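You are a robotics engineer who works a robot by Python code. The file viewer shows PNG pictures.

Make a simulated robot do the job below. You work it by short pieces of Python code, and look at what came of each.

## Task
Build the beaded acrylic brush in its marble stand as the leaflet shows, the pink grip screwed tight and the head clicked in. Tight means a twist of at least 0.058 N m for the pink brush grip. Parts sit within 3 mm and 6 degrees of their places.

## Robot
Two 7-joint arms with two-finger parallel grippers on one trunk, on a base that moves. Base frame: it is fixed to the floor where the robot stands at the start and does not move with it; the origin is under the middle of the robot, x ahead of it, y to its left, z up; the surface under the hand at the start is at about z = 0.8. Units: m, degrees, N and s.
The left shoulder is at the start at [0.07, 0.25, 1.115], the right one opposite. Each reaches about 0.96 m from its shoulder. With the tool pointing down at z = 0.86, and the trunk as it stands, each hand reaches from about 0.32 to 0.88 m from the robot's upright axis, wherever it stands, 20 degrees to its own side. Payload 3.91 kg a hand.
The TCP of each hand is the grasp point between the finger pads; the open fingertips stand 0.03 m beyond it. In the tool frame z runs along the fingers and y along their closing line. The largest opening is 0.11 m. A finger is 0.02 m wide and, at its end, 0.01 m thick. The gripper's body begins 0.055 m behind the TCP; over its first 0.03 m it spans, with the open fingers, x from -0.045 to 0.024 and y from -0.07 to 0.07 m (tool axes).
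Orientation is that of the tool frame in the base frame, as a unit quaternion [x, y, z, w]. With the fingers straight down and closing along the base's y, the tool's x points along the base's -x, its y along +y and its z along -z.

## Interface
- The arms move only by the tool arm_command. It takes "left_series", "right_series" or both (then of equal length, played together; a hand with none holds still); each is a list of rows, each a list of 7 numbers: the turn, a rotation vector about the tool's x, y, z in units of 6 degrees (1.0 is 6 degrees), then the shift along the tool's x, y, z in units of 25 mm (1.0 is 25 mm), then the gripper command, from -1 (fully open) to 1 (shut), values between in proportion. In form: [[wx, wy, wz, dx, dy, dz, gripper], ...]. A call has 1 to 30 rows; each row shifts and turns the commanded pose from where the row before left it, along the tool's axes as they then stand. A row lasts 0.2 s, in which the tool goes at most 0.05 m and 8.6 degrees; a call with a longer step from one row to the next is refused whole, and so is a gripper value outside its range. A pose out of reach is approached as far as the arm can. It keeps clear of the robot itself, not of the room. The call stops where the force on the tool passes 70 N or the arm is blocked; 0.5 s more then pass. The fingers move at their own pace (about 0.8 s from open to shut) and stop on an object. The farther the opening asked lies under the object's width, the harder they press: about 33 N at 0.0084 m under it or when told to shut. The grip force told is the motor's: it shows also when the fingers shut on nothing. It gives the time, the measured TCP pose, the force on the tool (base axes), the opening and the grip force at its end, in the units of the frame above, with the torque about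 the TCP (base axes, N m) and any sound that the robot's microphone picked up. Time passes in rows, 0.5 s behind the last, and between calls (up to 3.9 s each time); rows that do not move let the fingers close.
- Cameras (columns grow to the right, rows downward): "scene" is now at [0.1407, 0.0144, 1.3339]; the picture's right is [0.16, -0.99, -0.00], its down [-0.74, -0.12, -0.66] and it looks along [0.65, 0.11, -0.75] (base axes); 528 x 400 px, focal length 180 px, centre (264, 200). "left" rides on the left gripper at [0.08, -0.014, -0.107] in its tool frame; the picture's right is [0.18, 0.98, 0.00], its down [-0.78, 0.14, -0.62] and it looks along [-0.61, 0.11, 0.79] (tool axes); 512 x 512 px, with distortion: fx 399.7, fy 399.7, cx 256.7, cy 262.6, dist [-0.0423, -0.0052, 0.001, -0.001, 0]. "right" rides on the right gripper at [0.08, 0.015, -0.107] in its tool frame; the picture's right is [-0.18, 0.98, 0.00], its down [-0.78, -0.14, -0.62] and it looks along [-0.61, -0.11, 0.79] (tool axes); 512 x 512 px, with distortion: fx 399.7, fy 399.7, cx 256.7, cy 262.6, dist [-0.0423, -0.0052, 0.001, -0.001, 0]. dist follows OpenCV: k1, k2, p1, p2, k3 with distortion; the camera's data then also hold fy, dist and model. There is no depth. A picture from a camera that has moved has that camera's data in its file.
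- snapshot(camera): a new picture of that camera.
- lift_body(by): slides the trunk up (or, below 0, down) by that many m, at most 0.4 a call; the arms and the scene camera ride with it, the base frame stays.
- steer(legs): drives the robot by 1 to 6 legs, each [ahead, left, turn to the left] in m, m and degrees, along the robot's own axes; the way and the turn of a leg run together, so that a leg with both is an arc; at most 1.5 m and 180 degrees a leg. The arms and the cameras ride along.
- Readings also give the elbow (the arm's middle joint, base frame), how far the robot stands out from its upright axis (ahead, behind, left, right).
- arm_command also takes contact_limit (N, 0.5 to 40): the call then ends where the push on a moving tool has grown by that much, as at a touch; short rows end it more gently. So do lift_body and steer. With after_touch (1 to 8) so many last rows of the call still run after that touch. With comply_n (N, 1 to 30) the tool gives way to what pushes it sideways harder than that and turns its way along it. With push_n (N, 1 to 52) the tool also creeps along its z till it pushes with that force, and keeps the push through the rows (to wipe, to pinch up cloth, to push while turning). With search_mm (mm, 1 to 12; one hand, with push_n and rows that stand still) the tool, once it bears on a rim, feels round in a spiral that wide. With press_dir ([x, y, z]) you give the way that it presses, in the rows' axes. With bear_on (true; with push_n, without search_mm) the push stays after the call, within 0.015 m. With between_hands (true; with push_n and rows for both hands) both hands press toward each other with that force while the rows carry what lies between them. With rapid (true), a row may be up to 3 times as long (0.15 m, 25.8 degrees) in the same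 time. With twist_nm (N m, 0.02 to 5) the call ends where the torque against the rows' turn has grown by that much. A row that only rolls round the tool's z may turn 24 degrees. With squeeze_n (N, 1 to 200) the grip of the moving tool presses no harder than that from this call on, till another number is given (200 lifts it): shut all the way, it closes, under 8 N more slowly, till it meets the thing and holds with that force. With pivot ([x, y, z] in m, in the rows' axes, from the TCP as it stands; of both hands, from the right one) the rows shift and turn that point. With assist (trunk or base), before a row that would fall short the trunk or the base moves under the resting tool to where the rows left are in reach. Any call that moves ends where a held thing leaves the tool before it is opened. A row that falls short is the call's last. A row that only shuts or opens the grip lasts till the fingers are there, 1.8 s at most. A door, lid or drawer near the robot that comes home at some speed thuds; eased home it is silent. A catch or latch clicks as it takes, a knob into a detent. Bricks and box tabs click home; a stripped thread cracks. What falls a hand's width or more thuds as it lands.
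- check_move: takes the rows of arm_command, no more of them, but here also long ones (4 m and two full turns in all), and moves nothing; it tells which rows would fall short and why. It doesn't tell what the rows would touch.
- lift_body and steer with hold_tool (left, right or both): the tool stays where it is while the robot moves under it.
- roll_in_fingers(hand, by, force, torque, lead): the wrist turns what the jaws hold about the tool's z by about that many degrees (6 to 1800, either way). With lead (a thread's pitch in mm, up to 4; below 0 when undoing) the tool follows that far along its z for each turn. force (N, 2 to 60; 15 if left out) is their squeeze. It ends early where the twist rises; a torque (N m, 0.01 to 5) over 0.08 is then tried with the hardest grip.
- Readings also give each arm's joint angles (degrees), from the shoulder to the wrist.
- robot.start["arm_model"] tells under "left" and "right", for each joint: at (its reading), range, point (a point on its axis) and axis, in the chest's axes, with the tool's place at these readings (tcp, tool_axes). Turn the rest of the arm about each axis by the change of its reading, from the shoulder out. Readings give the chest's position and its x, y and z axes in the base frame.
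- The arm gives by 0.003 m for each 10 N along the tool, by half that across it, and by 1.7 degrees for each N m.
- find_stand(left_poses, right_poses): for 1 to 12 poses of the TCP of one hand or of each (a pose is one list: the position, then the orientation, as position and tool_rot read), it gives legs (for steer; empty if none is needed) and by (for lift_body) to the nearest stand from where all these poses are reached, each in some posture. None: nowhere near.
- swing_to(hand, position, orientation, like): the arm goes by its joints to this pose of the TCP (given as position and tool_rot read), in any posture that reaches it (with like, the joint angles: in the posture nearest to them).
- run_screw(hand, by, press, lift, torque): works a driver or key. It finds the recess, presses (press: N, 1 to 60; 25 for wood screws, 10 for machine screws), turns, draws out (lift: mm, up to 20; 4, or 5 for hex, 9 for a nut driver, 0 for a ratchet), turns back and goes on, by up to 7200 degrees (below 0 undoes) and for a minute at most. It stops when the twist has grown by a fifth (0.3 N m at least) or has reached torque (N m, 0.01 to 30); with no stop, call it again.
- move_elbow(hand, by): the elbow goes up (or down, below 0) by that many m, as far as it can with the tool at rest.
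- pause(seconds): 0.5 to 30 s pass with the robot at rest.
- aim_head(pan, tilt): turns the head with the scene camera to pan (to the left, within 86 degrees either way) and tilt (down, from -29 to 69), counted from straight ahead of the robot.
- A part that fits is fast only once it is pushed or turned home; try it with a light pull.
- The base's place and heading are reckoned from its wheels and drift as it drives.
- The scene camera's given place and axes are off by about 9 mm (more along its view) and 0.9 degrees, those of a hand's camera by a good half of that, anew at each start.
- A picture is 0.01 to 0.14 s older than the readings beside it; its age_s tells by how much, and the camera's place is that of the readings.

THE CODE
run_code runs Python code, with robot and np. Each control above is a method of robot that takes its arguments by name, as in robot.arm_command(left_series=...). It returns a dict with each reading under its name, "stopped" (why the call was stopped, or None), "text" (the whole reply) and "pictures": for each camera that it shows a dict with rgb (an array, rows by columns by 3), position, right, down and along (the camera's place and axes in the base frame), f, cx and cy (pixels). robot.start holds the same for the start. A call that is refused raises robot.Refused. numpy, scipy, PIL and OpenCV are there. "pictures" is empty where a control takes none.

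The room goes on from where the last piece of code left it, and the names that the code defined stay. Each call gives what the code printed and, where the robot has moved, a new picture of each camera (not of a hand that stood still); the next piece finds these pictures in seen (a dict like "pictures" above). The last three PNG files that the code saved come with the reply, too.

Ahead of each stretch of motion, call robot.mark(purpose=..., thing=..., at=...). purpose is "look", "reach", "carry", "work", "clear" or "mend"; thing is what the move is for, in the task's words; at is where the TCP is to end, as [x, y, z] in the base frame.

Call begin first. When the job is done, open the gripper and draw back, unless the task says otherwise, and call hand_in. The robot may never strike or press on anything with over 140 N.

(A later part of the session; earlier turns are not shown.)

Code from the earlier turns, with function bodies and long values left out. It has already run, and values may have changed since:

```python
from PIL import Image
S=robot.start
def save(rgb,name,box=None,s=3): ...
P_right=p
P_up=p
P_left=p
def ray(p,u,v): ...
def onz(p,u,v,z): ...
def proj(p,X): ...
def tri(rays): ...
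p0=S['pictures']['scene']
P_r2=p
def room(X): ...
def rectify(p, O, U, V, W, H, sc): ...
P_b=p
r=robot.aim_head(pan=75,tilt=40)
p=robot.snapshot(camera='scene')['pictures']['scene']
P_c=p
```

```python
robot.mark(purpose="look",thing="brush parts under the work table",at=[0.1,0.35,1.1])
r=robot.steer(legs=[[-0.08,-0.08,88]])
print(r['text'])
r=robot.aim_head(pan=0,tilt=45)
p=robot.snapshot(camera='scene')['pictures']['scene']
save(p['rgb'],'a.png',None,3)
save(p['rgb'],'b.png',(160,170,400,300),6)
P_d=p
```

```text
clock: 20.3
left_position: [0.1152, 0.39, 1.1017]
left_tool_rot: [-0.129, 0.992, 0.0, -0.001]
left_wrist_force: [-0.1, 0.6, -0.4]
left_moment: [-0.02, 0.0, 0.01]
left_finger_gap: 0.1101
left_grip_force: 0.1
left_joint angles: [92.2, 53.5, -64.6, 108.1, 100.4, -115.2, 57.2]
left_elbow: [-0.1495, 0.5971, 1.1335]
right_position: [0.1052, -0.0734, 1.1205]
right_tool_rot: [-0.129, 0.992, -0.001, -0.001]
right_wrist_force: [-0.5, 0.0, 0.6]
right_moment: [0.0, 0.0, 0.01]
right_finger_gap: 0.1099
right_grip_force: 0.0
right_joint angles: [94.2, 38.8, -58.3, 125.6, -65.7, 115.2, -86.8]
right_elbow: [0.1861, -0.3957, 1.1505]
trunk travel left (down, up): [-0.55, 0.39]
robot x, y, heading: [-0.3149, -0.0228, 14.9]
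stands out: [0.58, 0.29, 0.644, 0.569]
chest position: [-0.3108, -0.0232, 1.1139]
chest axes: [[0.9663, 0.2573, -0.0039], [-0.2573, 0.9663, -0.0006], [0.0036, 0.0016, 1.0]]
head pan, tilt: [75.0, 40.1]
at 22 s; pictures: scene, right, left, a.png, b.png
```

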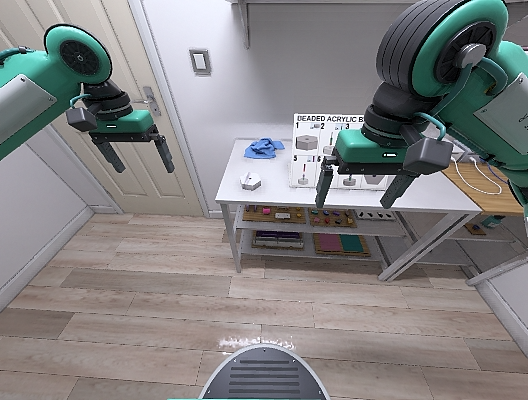

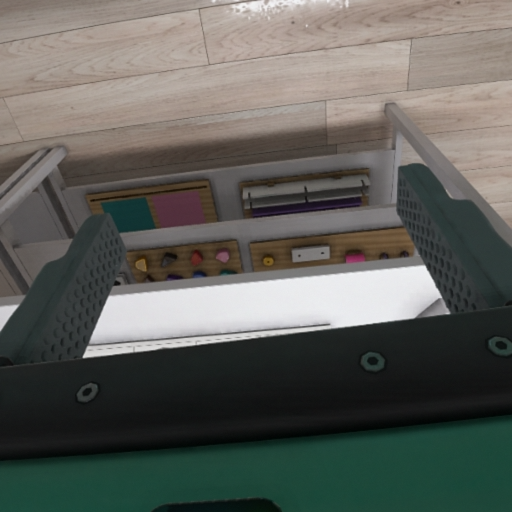

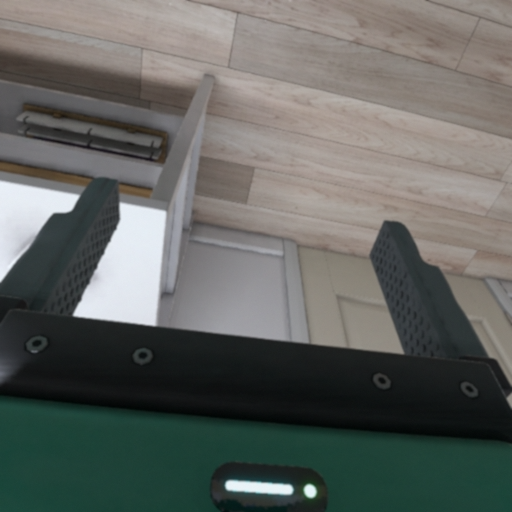

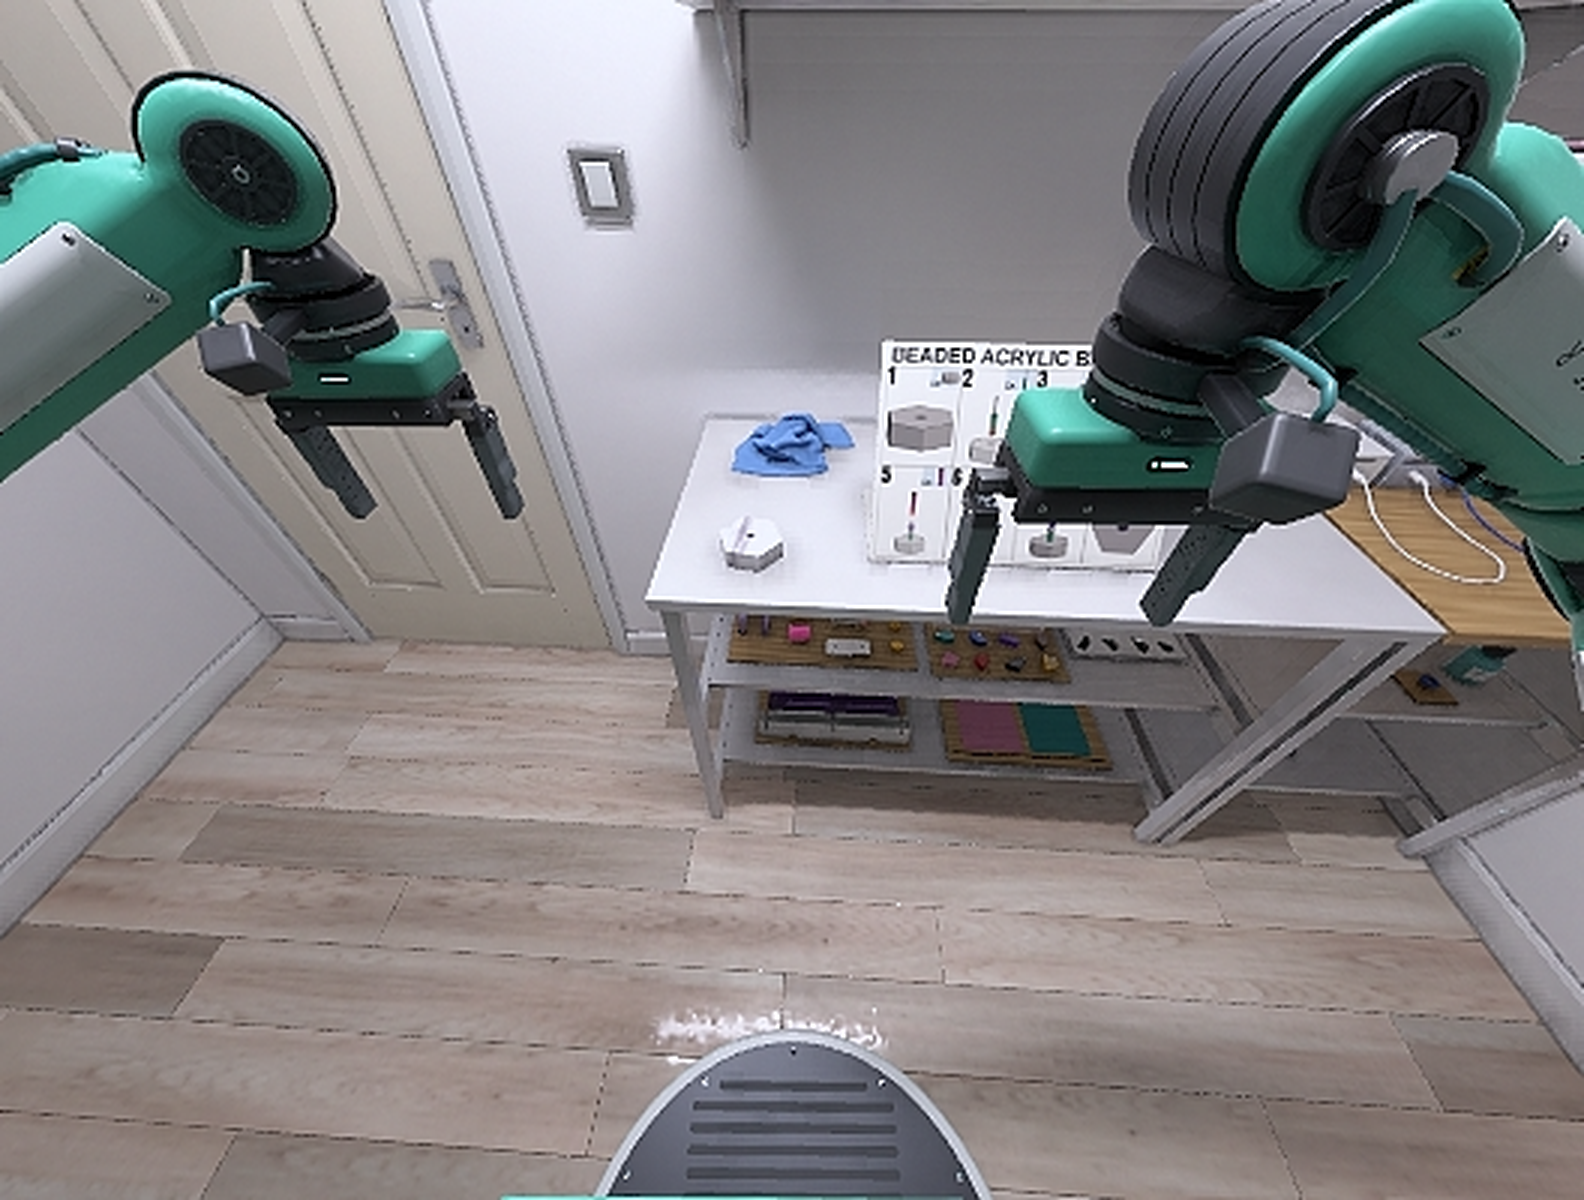

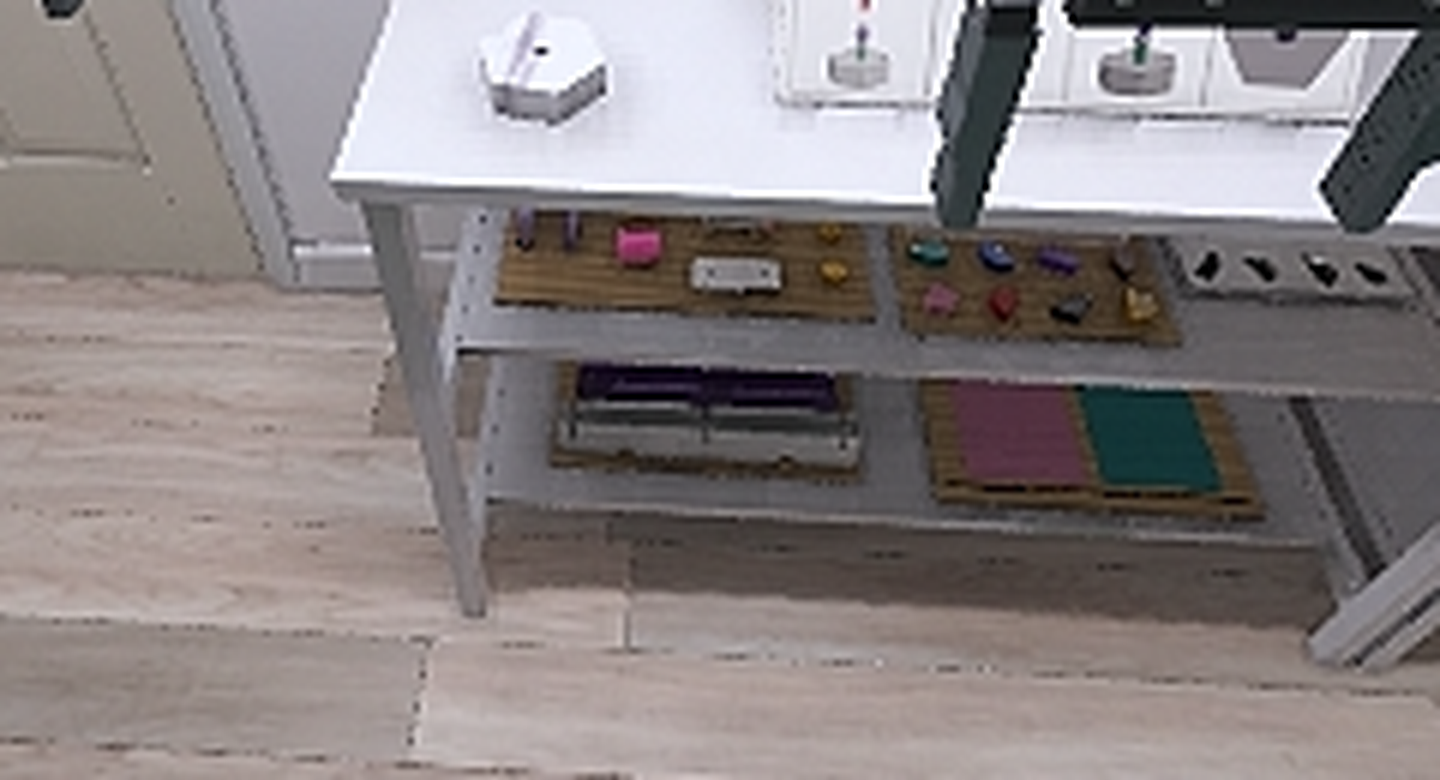

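```python
save(seen['right']['rgb'][::-1,::-1],'a.png',(80,190,420,350),4)
for nm,(u,v) in dict(FL=(215.3,200),FR=(481.5,211),BL=(235,139.5),stand=(250,180.5),leafBL=(290,187)).items():
    X=onz(P_d,u,v,0.8); print(nm,X,room(X))
for nm,rs in dict(shelfL=[ray(P_up,102,179),ray(P_c,110,24)],brk=[ray(P_up,165,219),ray(P_c,167,80),ray(P_d,248,49)],leafTL=[ray(p0,260.5,139),ray(P_c,226,140),ray(P_d,294,113.5)],FL=[ray(p0,156.5,270),ray(P_c,152,245.5),ray(P_d,215.3,200),ray(P_left,331,351)]).items():
    X,e=tri(rs);print(nm,X,room(X),np.array(e))
```

```text
FL [0.2882 0.35   0.8   ] [0.3554 0.2818 0.8   ]
FR [ 0.5066 -0.7036  0.8   ] [ 0.3477 -0.7945  0.8   ]
BL [0.8175 0.4693 0.8   ] [0.898  0.2873 0.8   ]
stand [0.4503 0.2488 0.8   ] [0.4926 0.1488 0.8   ]
leafBL [0.453  0.0581 0.8   ] [ 0.4552 -0.0383  0.8   ]
shelfL [0.5169 0.3199 1.3947] [0.5727 0.2044 1.3947] [0.0004 0.0004]
brk [0.7452 0.3263 1.2535] [0.7973 0.1626 1.2535] [0.0046 0.0058 0.0024]
leafTL [0.599  0.094  1.0669] [ 0.6056 -0.0338  1.0669] [0.0043 0.0032 0.0011]
FL [0.2799 0.3382 0.8168] [0.3448 0.272  0.8168] [0.0085 0.0035 0.0055 0.0148]
at 22 s; pictures: a.png
```

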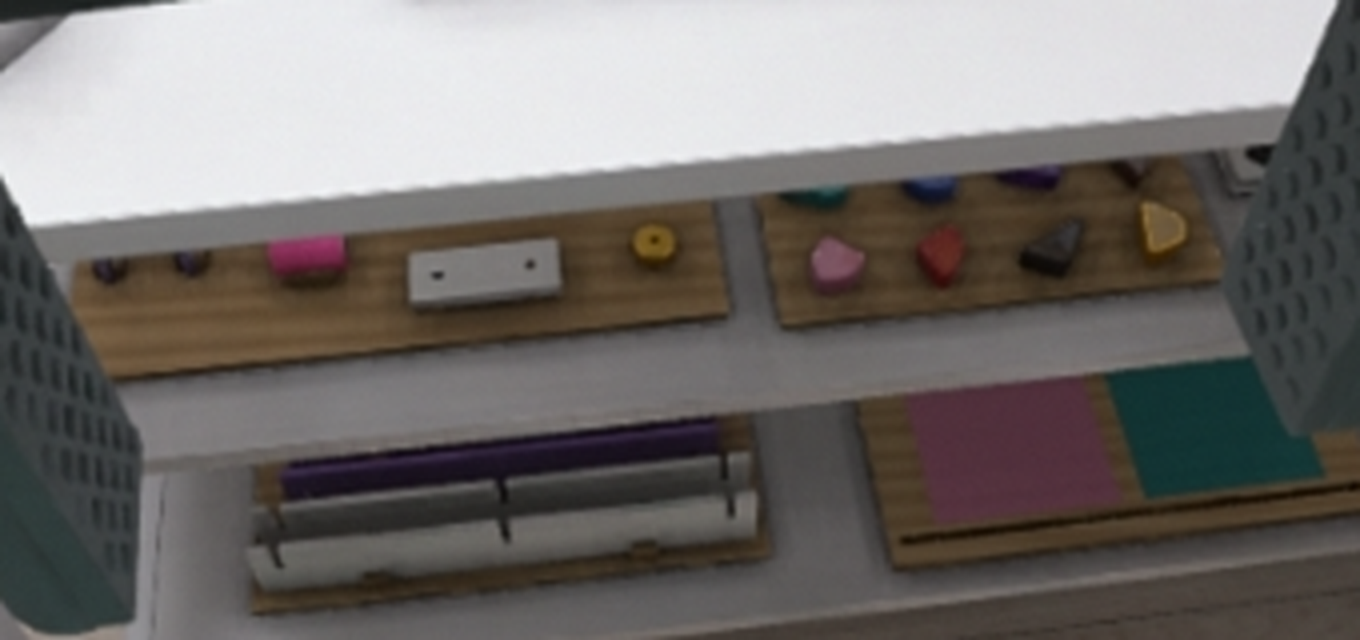

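```python
n=np.array([np.cos(np.radians(12)),np.sin(np.radians(12)),0]); t=np.array([-n[1],n[0],0]); ez=np.array([0,0,1.])
def base(a,b,z=0): return a*n+b*t+z*ez
def leg_to(r,a,b,hd=12):
    x,y,h=r['robot x, y, heading']
    d=base(a,b)[:2]-np.array([x,y])
    dh=hd-h; hm=np.radians(h+dh/2)
    k=1 if abs(dh)<1e-3 else np.radians(dh/2)/np.sin(np.radians(dh/2))
    return [float(k*(d[0]*np.cos(hm)+d[1]*np.sin(hm))),float(k*(-d[0]*np.sin(hm)+d[1]*np.cos(hm))),float(dh)]
lg=leg_to(r,-0.03,0.2);print(lg)
robot.mark(purpose="look",thing="brush parts behind the leaflet",at=list(base(0.49,0.49,1.1)))
r=robot.steer(legs=[lg])
print(r['text'])
p=robot.snapshot(camera='scene')['pictures']['scene']
save(p['rgb'],'a.png',(190,100,450,300),6)
P_e=p
```

```text
[0.2866676475972727, 0.14964103012953106, -2.9000000000000004]
clock: 24.9
left_position: [0.3716, 0.58, 1.1029]
left_tool_rot: [-0.109, 0.994, 0.0, -0.001]
left_wrist_force: [-0.2, 0.2, -0.2]
left_moment: [0.03, -0.01, -0.01]
left_finger_gap: 0.1101
left_grip_force: 0.0
left_joint angles: [92.2, 53.5, -64.6, 108.1, 100.4, -115.2, 57.3]
left_elbow: [0.1198, 0.7987, 1.1332]
right_position: [0.3428, 0.1179, 1.1214]
right_tool_rot: [-0.109, 0.994, -0.001, -0.001]
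right_wrist_force: [0.8, -0.2, 0.3]
right_moment: [0.01, 0.04, 0.02]
right_finger_gap: 0.1099
right_grip_force: 0.1
right_joint angles: [94.2, 38.8, -58.3, 125.7, -65.7, 115.1, -86.7]
right_elbow: [0.4109, -0.2077, 1.1477]
trunk travel left (down, up): [-0.55, 0.39]
robot x, y, heading: [-0.072, 0.1777, 12.6]
stands out: [0.579, 0.29, 0.644, 0.569]
chest position: [-0.0712, 0.185, 1.1147]
chest axes: [[0.9762, 0.2169, -0.0034], [-0.2169, 0.9762, -0.0004], [0.0032, 0.0011, 1.0]]
head pan, tilt: [0.1, 45.0]
at 25 s; pictures: scene, right, left, a.png
```

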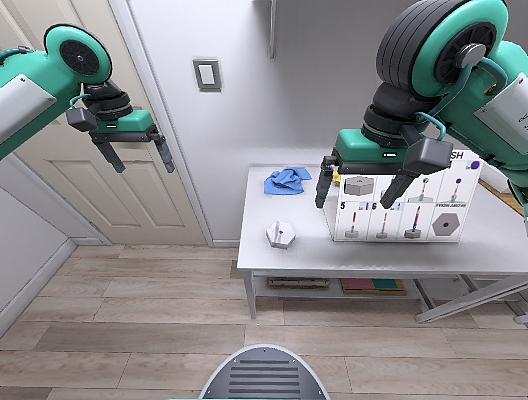

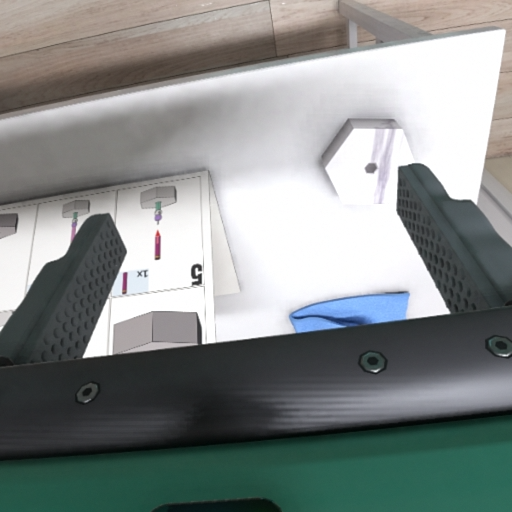

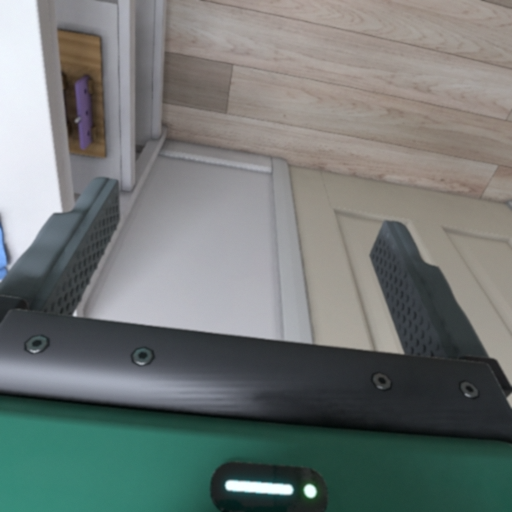

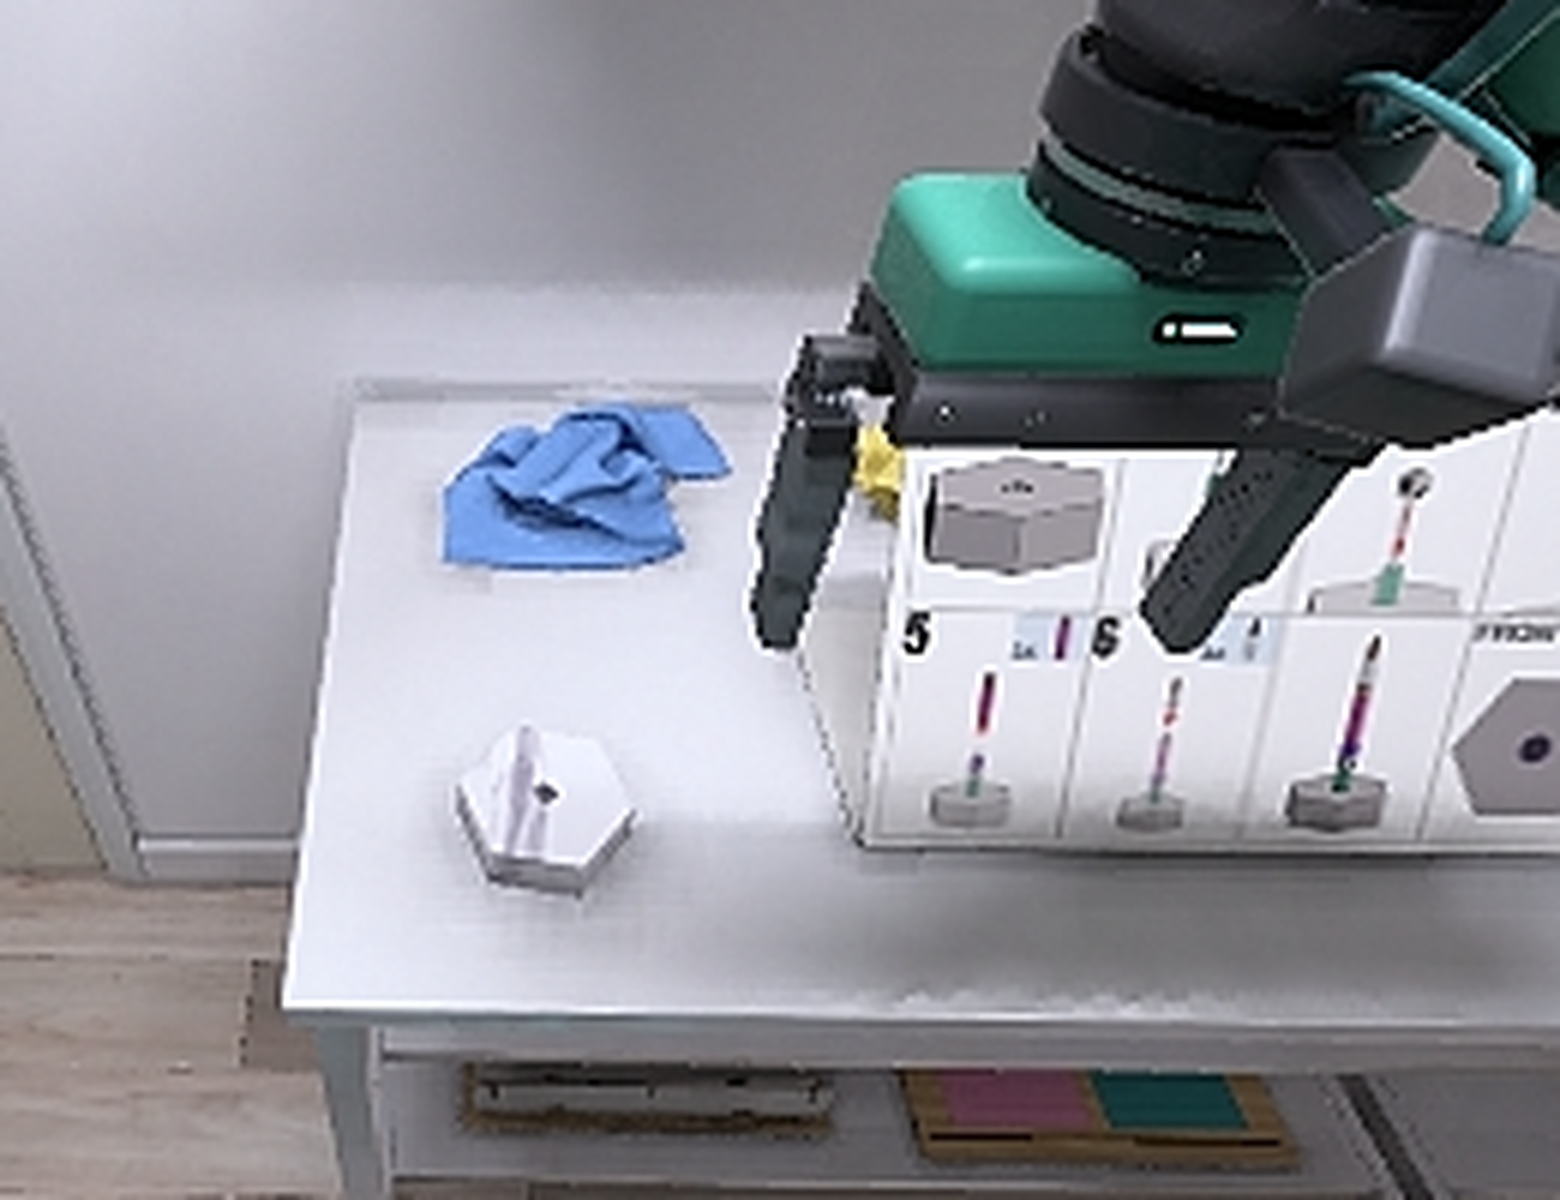

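```python
from scipy.spatial.transform import Rotation as Rot, Slerp
R0=np.array([[-1,0,0],[0,1,0],[0,0,-1.]])
def Rz(a): return Rot.from_euler('z',a,degrees=True).as_matrix()
def Ry(a): return Rot.from_euler('y',a,degrees=True).as_matrix()
def Rx(a): return Rot.from_euler('x',a,degrees=True).as_matrix()
def ori(yaw,tilt=0,roll=0): return Rz(12+yaw)@R0@Ry(-tilt)@Rx(roll)   # yaw in room frame
last=dict(r)
grip={'left':-1.0,'right':-1.0}
def upd(r):
    for k,v in r.items():
        if k not in('pictures',): last[k]=v
    return r
def pose(h): return np.array(last[h+'_position'],float),Rot.from_quat(last[h+'_tool_rot']).as_matrix()
def g_of(gap): return float(np.clip(1-2*gap/0.11,-1,1))
def path_rows(h,wps,vmax=0.035,wmax=7.5,start=None,ease=True,nrows=None):
    # wps: list of (pos,R,grip or None); polyline, corners rounded lightly
    p,R=start if start is not None else pose(h)
    g=grip[h]
    P=[p];Rs=[R];G=[g];L=[0]
    for w in wps:
        q=np.array(w[0],float) if w[0] is not None else P[-1]; Rq=w[1] if len(w)>1 and w[1] is not None else Rs[-1]; gq=w[2] if len(w)>2 and w[2] is not None else G[-1]
        ang=np.degrees(Rot.from_matrix(Rs[-1].T@Rq).magnitude())
        L.append(L[-1]+max(np.linalg.norm(q-P[-1])/vmax,ang/wmax,1e-3));P.append(q);Rs.append(Rq);G.append(gq)
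    L=np.array(L);P=np.array(P)
    N=nrows or int(np.ceil(L[-1]+(1.0 if ease and L[-1]>1.5 else 0)))
    w=np.ones(N)
    if ease and N>=3: w[0]=0.5;w[-1]=0.5
    s=np.cumsum(w)/w.sum()*L[-1]; s[-1]=L[-1]
    sl=Slerp(L,Rot.from_matrix(np.array(Rs)))
    rows=[];pc,Rc=p,R
    for x in s:
        q=np.array([np.interp(x,L,P[:,i]) for i in range(3)]);Rq=sl(min(x,L[-1])).as_matrix()
        rows.append([float(v) for v in np.r_[np.degrees(Rot.from_matrix(Rc.T@Rq).as_rotvec())/6,Rc.T@(q-pc)/0.025,np.interp(x,L,G)]])
        pc,Rc=q,Rq
    return rows
def brief(r,h):
    p,R=pose(h)
    print(h,'stopped:',r.get('stopped'),'| room',room(p),'| zaxis',room(R[:,2]),'yaxis',room(R[:,1]),'| F',last[h+'_wrist_force'],'M',last[h+'_moment'],'gap',last[h+'_finger_gap'],'gf',last[h+'_grip_force'],'\n  joints',last[h+'_joint angles'],'elbow',room(np.array(last[h+'_elbow'])))
    known=set(S.keys())
    for k in r:
        if k not in known: print('  ',k,r[k])
def go(h,wps,vmax=0.035,wmax=7.5,hold=0,ease=True,**kw):
    rows=path_rows(h,wps,vmax,wmax,ease=ease)
    rows+= [[0,0,0,0,0,0,rows[-1][6]]]*hold
    for i in range(0,len(rows),30):
        r=upd(robot.arm_command(**{h+'_series':rows[i:i+30]},**kw))
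        if r['stopped']: break
    grip[h]=rows[-1][6]
    brief(r,h); return r
def chk(h,wps,**kw):
    rows=path_rows(h,wps,**kw)
    if len(rows)>30: rows=path_rows(h,wps,nrows=30,ease=False,start=kw.get('start'))
    print(robot.check_move(**{h+'_series':rows})['text'])
W=[(base(0.60,0.24,1.03),ori(-70,22))]
chk('left',W)
```

```text
every row is in reach
at 25 s; pictures: scene
```

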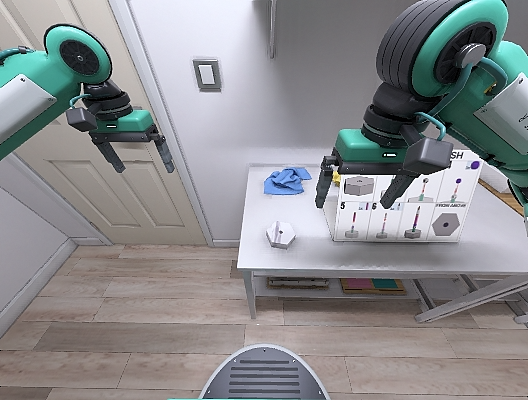

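```python
robot.mark(purpose="look",thing="brush parts behind the leaflet",at=list(W[0][0]))
r=go('left',W)
print(r['text'])
print(r['pictures'].keys())
L1=robot.snapshot(camera='left')['pictures']['left']
save(L1['rgb'][::-1,::-1],'a.png',(0,150,512,512),3)
```

```text
left stopped: None | room [0.5991 0.2408 1.0304] | zaxis [ 0.1267 -0.3541 -0.9266] yaxis [ 0.9392  0.3434 -0.0028] | F [0.2, 0.5, 0.2] M [0.04, 0.0, 0.03] gap 0.1101 gf 0.0 
  joints [86.9, 27.5, -72.2, 92.4, 90.1, -84.5, -6.0] elbow [0.3937 0.6171 1.1063]
   left joints allow a turn about the tool's z of [160.0, -180.0]
clock: 28.3
left_position: [0.5359, 0.3601, 1.0304]
left_tool_rot: [0.475, 0.859, -0.094, 0.167]
left_wrist_force: [0.2, 0.5, 0.2]
left_moment: [0.04, 0.0, 0.03]
left_finger_gap: 0.1101
left_grip_force: 0.0
left_joint angles: [86.9, 27.5, -72.2, 92.4, 90.1, -84.5, -6.0]
left_elbow: [0.2568, 0.6855, 1.1063]
right_position: [0.3444, 0.1171, 1.1226]
right_tool_rot: [-0.109, 0.994, 0.0, -0.001]
right_wrist_force: [-0.7, -0.3, 0.0]
right_moment: [0.02, -0.01, 0.03]
right_finger_gap: 0.1099
right_grip_force: 0.0
right_joint angles: [93.7, 39.0, -58.5, 126.1, -66.2, 114.8, -86.7]
right_elbow: [0.4124, -0.2109, 1.1526]
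left joints allow a turn about the tool's z of: [160.0, -180.0]
trunk travel left (down, up): [-0.55, 0.39]
robot x, y, heading: [-0.0721, 0.1776, 12.6]
stands out: [0.704, 0.29, 0.497, 0.571]
chest position: [-0.0714, 0.1841, 1.1202]
chest axes: [[0.9762, 0.2169, -0.0041], [-0.2169, 0.9762, 0.0002], [0.004, 0.0007, 1.0]]
head pan, tilt: [0.1, 45.0]
dict_keys([])
at 28 s; pictures: scene, left, a.png
```

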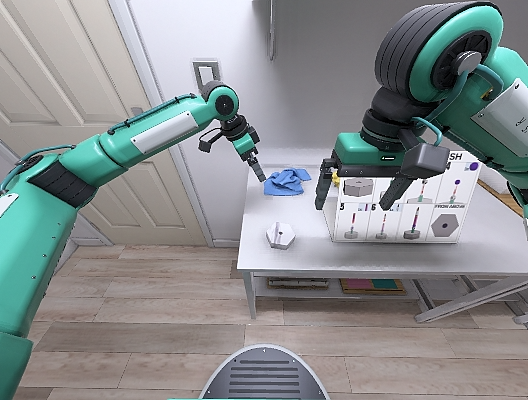

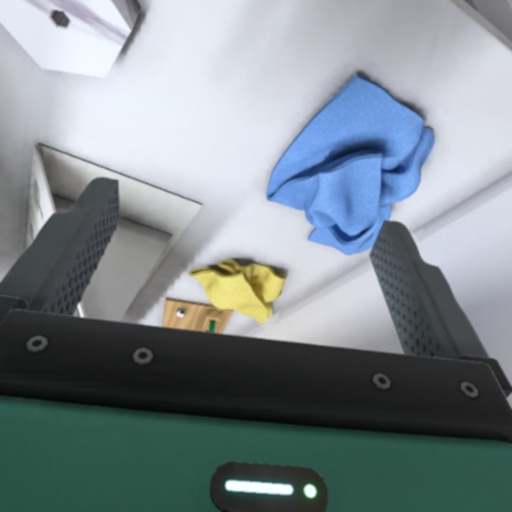

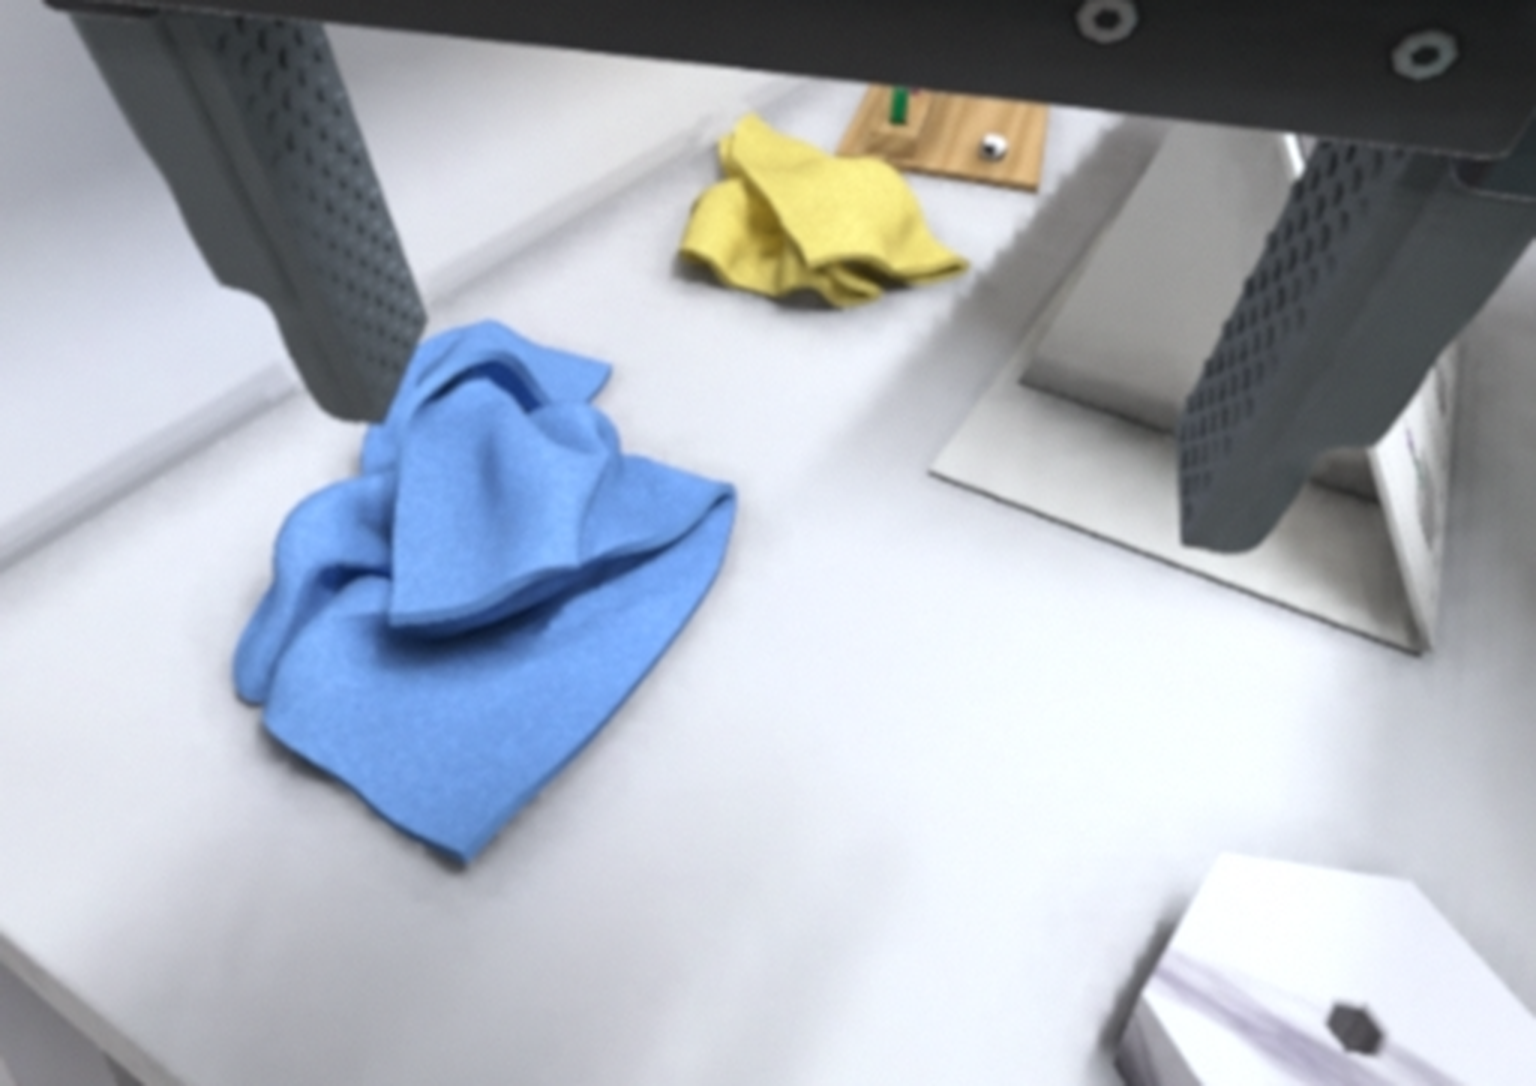

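```python
for nm,(u,v,z) in dict(b_front=(166,298,0.805),b_back=(233,310,0.805),bead=(180.5,313,0.812),stem=(212,321,0.83),base_back=(202,204,0.8),base_front=(38,144,0.8),y1=(190,273,0.8),y2=(286,278,0.8),y3=(262,324,0.82),hole=(60,18,0.835),wall=(400,243,0.8)).items():
    X=onz(L1,u,v,z);print(nm,room(X))
save(L1['rgb'][::-1,::-1],'a.png',(260,160,370,230),12)
print(tri([ray(L1,60,18),ray(seen['scene'],281,232.5)]))
```

```text
b_front [ 0.707  -0.3084  0.805 ]
b_back [ 0.8265 -0.2792  0.805 ]
bead [ 0.7475 -0.3403  0.812 ]
stem [ 0.7947 -0.2952  0.83  ]
base_back [ 0.6578 -0.0293  0.8   ]
base_front [ 0.4729 -0.035   0.8   ]
y1 [ 0.7106 -0.2027  0.8   ]
y2 [ 0.8413 -0.1246  0.8   ]
y3 [ 0.8849 -0.271   0.82  ]
hole [0.4847 0.145  0.835 ]
wall [0.9079 0.0465 0.8   ]
(array([0.4394, 0.233 , 0.8162]), [np.float64(0.005209696824724051), np.float64(0.005209696824724212)])
at 28 s; pictures: a.png
```

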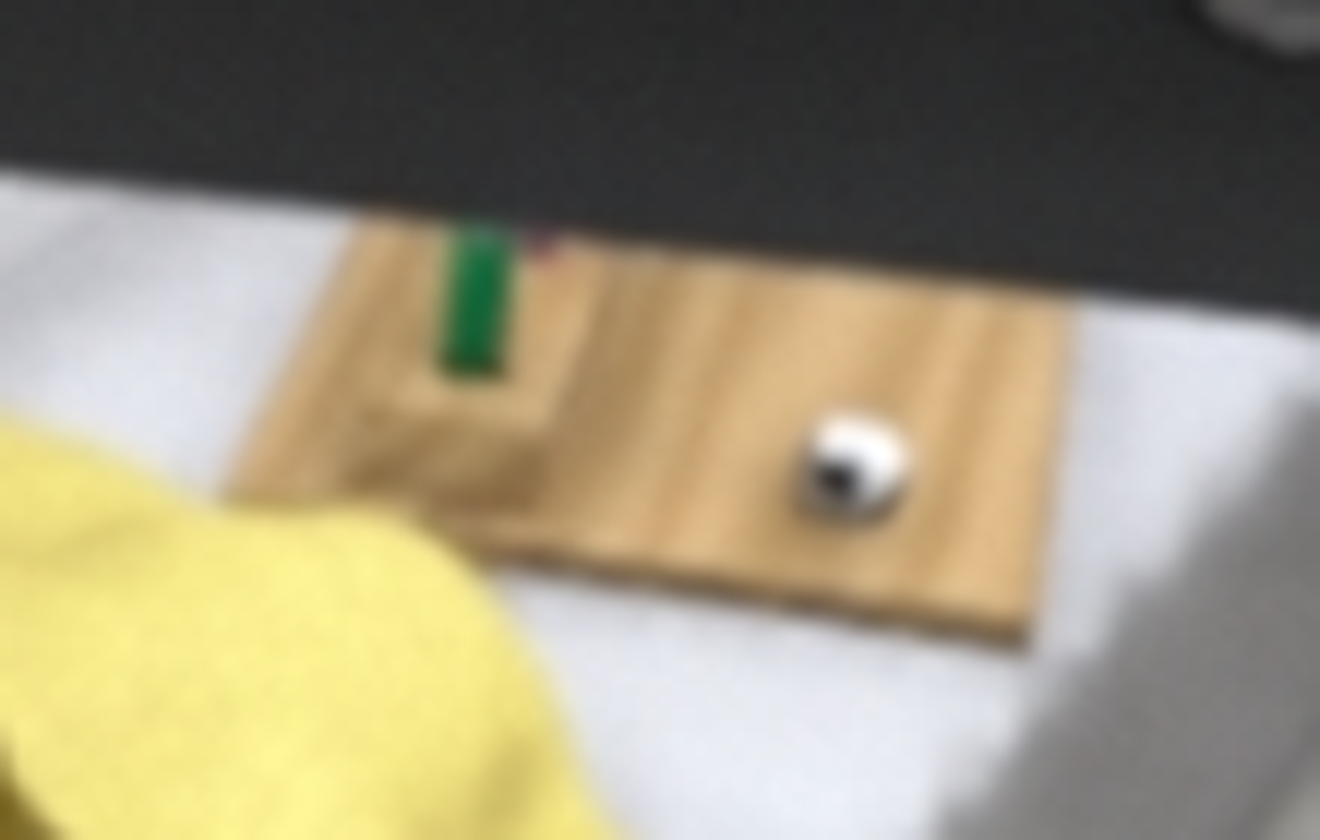

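```python
from PIL import ImageDraw
def crop(p,u,v,h=20,s=8,marks=()):
    rgb=p['rgb'] if isinstance(p,dict) else p
    u0,v0=int(round(u))-h,int(round(v))-h
    im=Image.fromarray(np.asarray(rgb).astype(np.uint8)).crop((u0,v0,u0+2*h+1,v0+2*h+1)).resize(((2*h+1)*s,(2*h+1)*s),Image.BICUBIC)
    d=ImageDraw.Draw(im)
    step=5 if h<=15 else (10 if h<=60 else 20)
    for k in range(2*h+1):
        if (u0+k)%step==0: d.line([((k+.5)*s,0),((k+.5)*s,8)],fill=(255,0,0));d.text(((k+.5)*s+2,8),str(u0+k),fill=(255,0,0))
        if (v0+k)%step==0: d.line([(0,(k+.5)*s),(8,(k+.5)*s)],fill=(255,0,0));d.text((10,(k+.5)*s-5),str(v0+k),fill=(255,0,0))
    for m in marks:
        x,y=(m[0]-u0+.5)*s,(m[1]-v0+.5)*s;c=m[2] if len(m)>2 else (255,0,0)
        d.line([(x-5,y),(x+5,y)],fill=c);d.line([(x,y-5),(x,y+5)],fill=c)
    return im
def sheet(ims,name,cols=4):
    w=max(i.width for i in ims);h=max(i.height for i in ims);cols=min(cols,len(ims))
    o=Image.new('RGB',(w*cols,h*((len(ims)+cols-1)//cols)))
    for k,i in enumerate(ims): o.paste(i,((k%cols)*w,(k//cols)*h))
    o.save(name)
P_f=seen['scene']
obs=dict(shelfL=[(P_up,102,179),(P_c,110,24)],shelfR=[(P_up,516,179),(P_right,221,65),(P_r2,114,132),(P_c,503,32)],
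 lamp=[(P_up,450,217),(P_right,189,102),(P_r2,68,172),(P_c,421,76)],
 leafTR=[(P_f,479,160)],leafTL=[(p0,260.5,139),(P_c,226,140),(P_d,294,113.5),(P_up,224,307.5)],
 brk2=[(P_up,380,210),(P_right,130,104),(P_c,365,74)],brk1=[(P_up,165,219),(P_c,167,80),(P_d,248,49),(P_f,272,57)])
sheet([crop(p,u,v,marks=[(u,v)]) for k in obs for p,u,v in obs[k]],'a.png',5)
for k,o in obs.items():
    if len(o)>1:
        X,e=tri([ray(*x) for x in o]);print(k,room(X),np.array(e))
print(room(onz(P_f,479,160,1.067)),room(onz(P_f,459,243,0.8)))
```

```text
shelfL [0.5721 0.2055 1.3947] [0.0004 0.0004]
shelfR [ 0.678 -1.209  1.393] [0.0111 0.0116 0.0213 0.0257]
lamp [ 0.6701 -0.8743  1.2498] [0.0096 0.0151 0.0207 0.0336]
leafTL [ 0.5652 -0.028   1.0837] [0.0058 0.0075 0.0026 0.0081]
brk2 [ 0.8667 -0.7562  1.2439] [0.0108 0.0232 0.0247]
brk1 [0.8332 0.1736 1.251 ] [0.0071 0.0078 0.0041 0.0095]
[ 0.5487 -0.3982  1.067 ] [ 0.4485 -0.4722  0.8   ]
at 28 s; pictures: a.png
```

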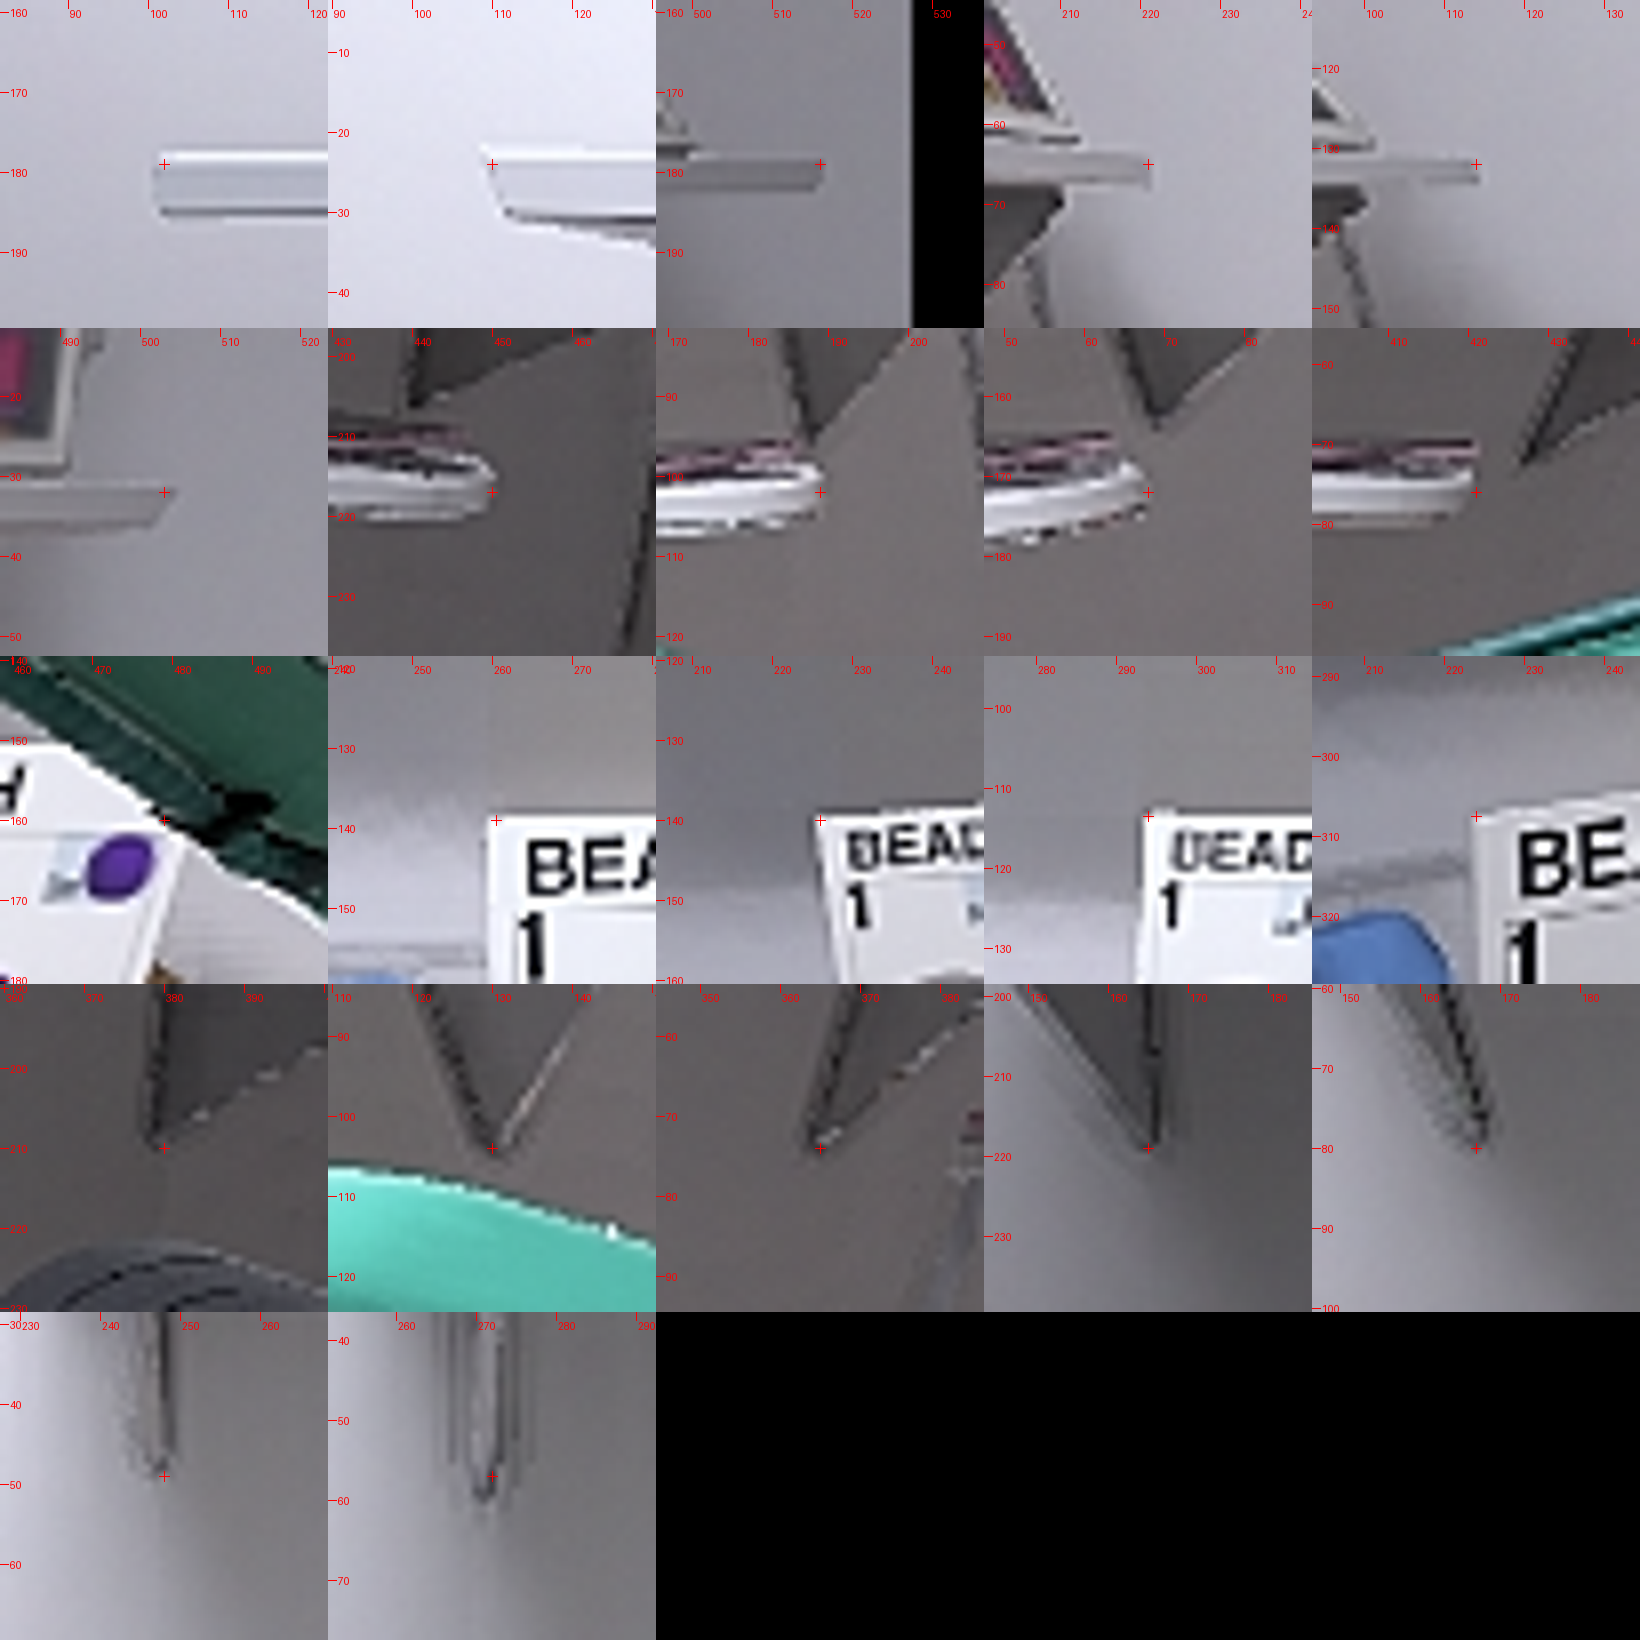

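```python
AM=S['arm_model']
def fk(h,q,chest=None):
    m=AM[h];Rr=np.eye(3);pp=np.zeros(3);pts=[]
    for i in range(7):
        a=np.array(m['axis'][i]);a=a/np.linalg.norm(a);c=np.array(m['point'][i])
        pts.append(Rr@c+pp)
        Ri=Rot.from_rotvec(a*np.radians(q[i]-m['at'][i])).as_matrix()
        pp=pp+Rr@(c-Ri@c);Rr=Rr@Ri
    tcp=Rr@np.array(m['tcp'])+pp;T=Rr@np.array(m['tool_axes']).T
    pts=np.array(pts+[tcp])
    if chest is not None:
        c0,C=chest;pts=pts@C.T+c0;T=C@T
    return pts,T
def chest_now():
    C=np.array(last['chest axes'])
    return np.array(last['chest position']),C
c0,C=chest_now()
for h in('left','right'):
    for CC in (C,C.T):
        pts,T=fk(h,last[h+'_joint angles'],(c0,CC));print(h,pts[-1]-pose(h)[0],pts[3]-last[h+'_elbow'],np.degrees(Rot.from_matrix(T.T@pose(h)[1]).magnitude()))
    print(np.linalg.norm(pts[3]-pts[1]),np.linalg.norm(pts[5]-pts[3]),np.linalg.norm(pts[7]-pts[5]))
print(robot.find_stand(right_poses=[list(base(0.8,-0.33,0.9))+list(Rot.from_matrix(ori(60)).as_quat()),list(base(0.485,0.145,0.9))+list(Rot.from_matrix(ori(60)).as_quat())])['text'])
# base and lower shelf
for nm,pp,u,v,z in [('leg',P_d,239,272,0),('legR',P_d,381,279,0),('lowshelf',P_d,243,253,0.15),('lowshelf',P_d,243,253,0.2),('base',P_f,264,344,0.2),('base',P_f,264,344,0.3)]:
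    print(nm,room(onz(pp,u,v,z)))
print(tri([ray(P_d,241,253),ray(p0,216,290)]), room(tri([ray(P_d,241,253),ray(p0,216,290)])[0]))
```

```text
left [ 0.0133 -0.2736  0.0094] [ 0.1815 -0.1872  0.0044] 24.987281953245148
left [-0.0044 -0.0018  0.0043] [ 0.0004 -0.0009  0.0007] 0.2632616451045552
0.400508951048356 0.37057352287124024 0.19000734404770328
right [-0.073  -0.1689  0.0045] [-0.2131 -0.1661  0.0015] 25.145764206886177
right [-0.0053 -0.0015  0.0015] [-0.0008  0.0014 -0.0014] 0.22023976020012212
0.4005050735110235 0.3705258855830624 0.19000542537067971
legs: [[0.15, -0.15, 0.0]]
by: 0.0
leg [0.3871 0.2656 0.    ]
legR [ 0.39   -0.7797  0.    ]
lowshelf [0.4636 0.2333 0.15  ]
lowshelf [0.437  0.2255 0.2   ]
base [0.2314 0.1977 0.2   ]
base [0.2209 0.1976 0.3   ]
(array([0.4002, 0.3444, 0.1548]), [np.float64(0.007011415170660877), np.float64(0.007011415170660837)]) [0.4631 0.2537 0.1548]
at 28 s; pictures: scene
```

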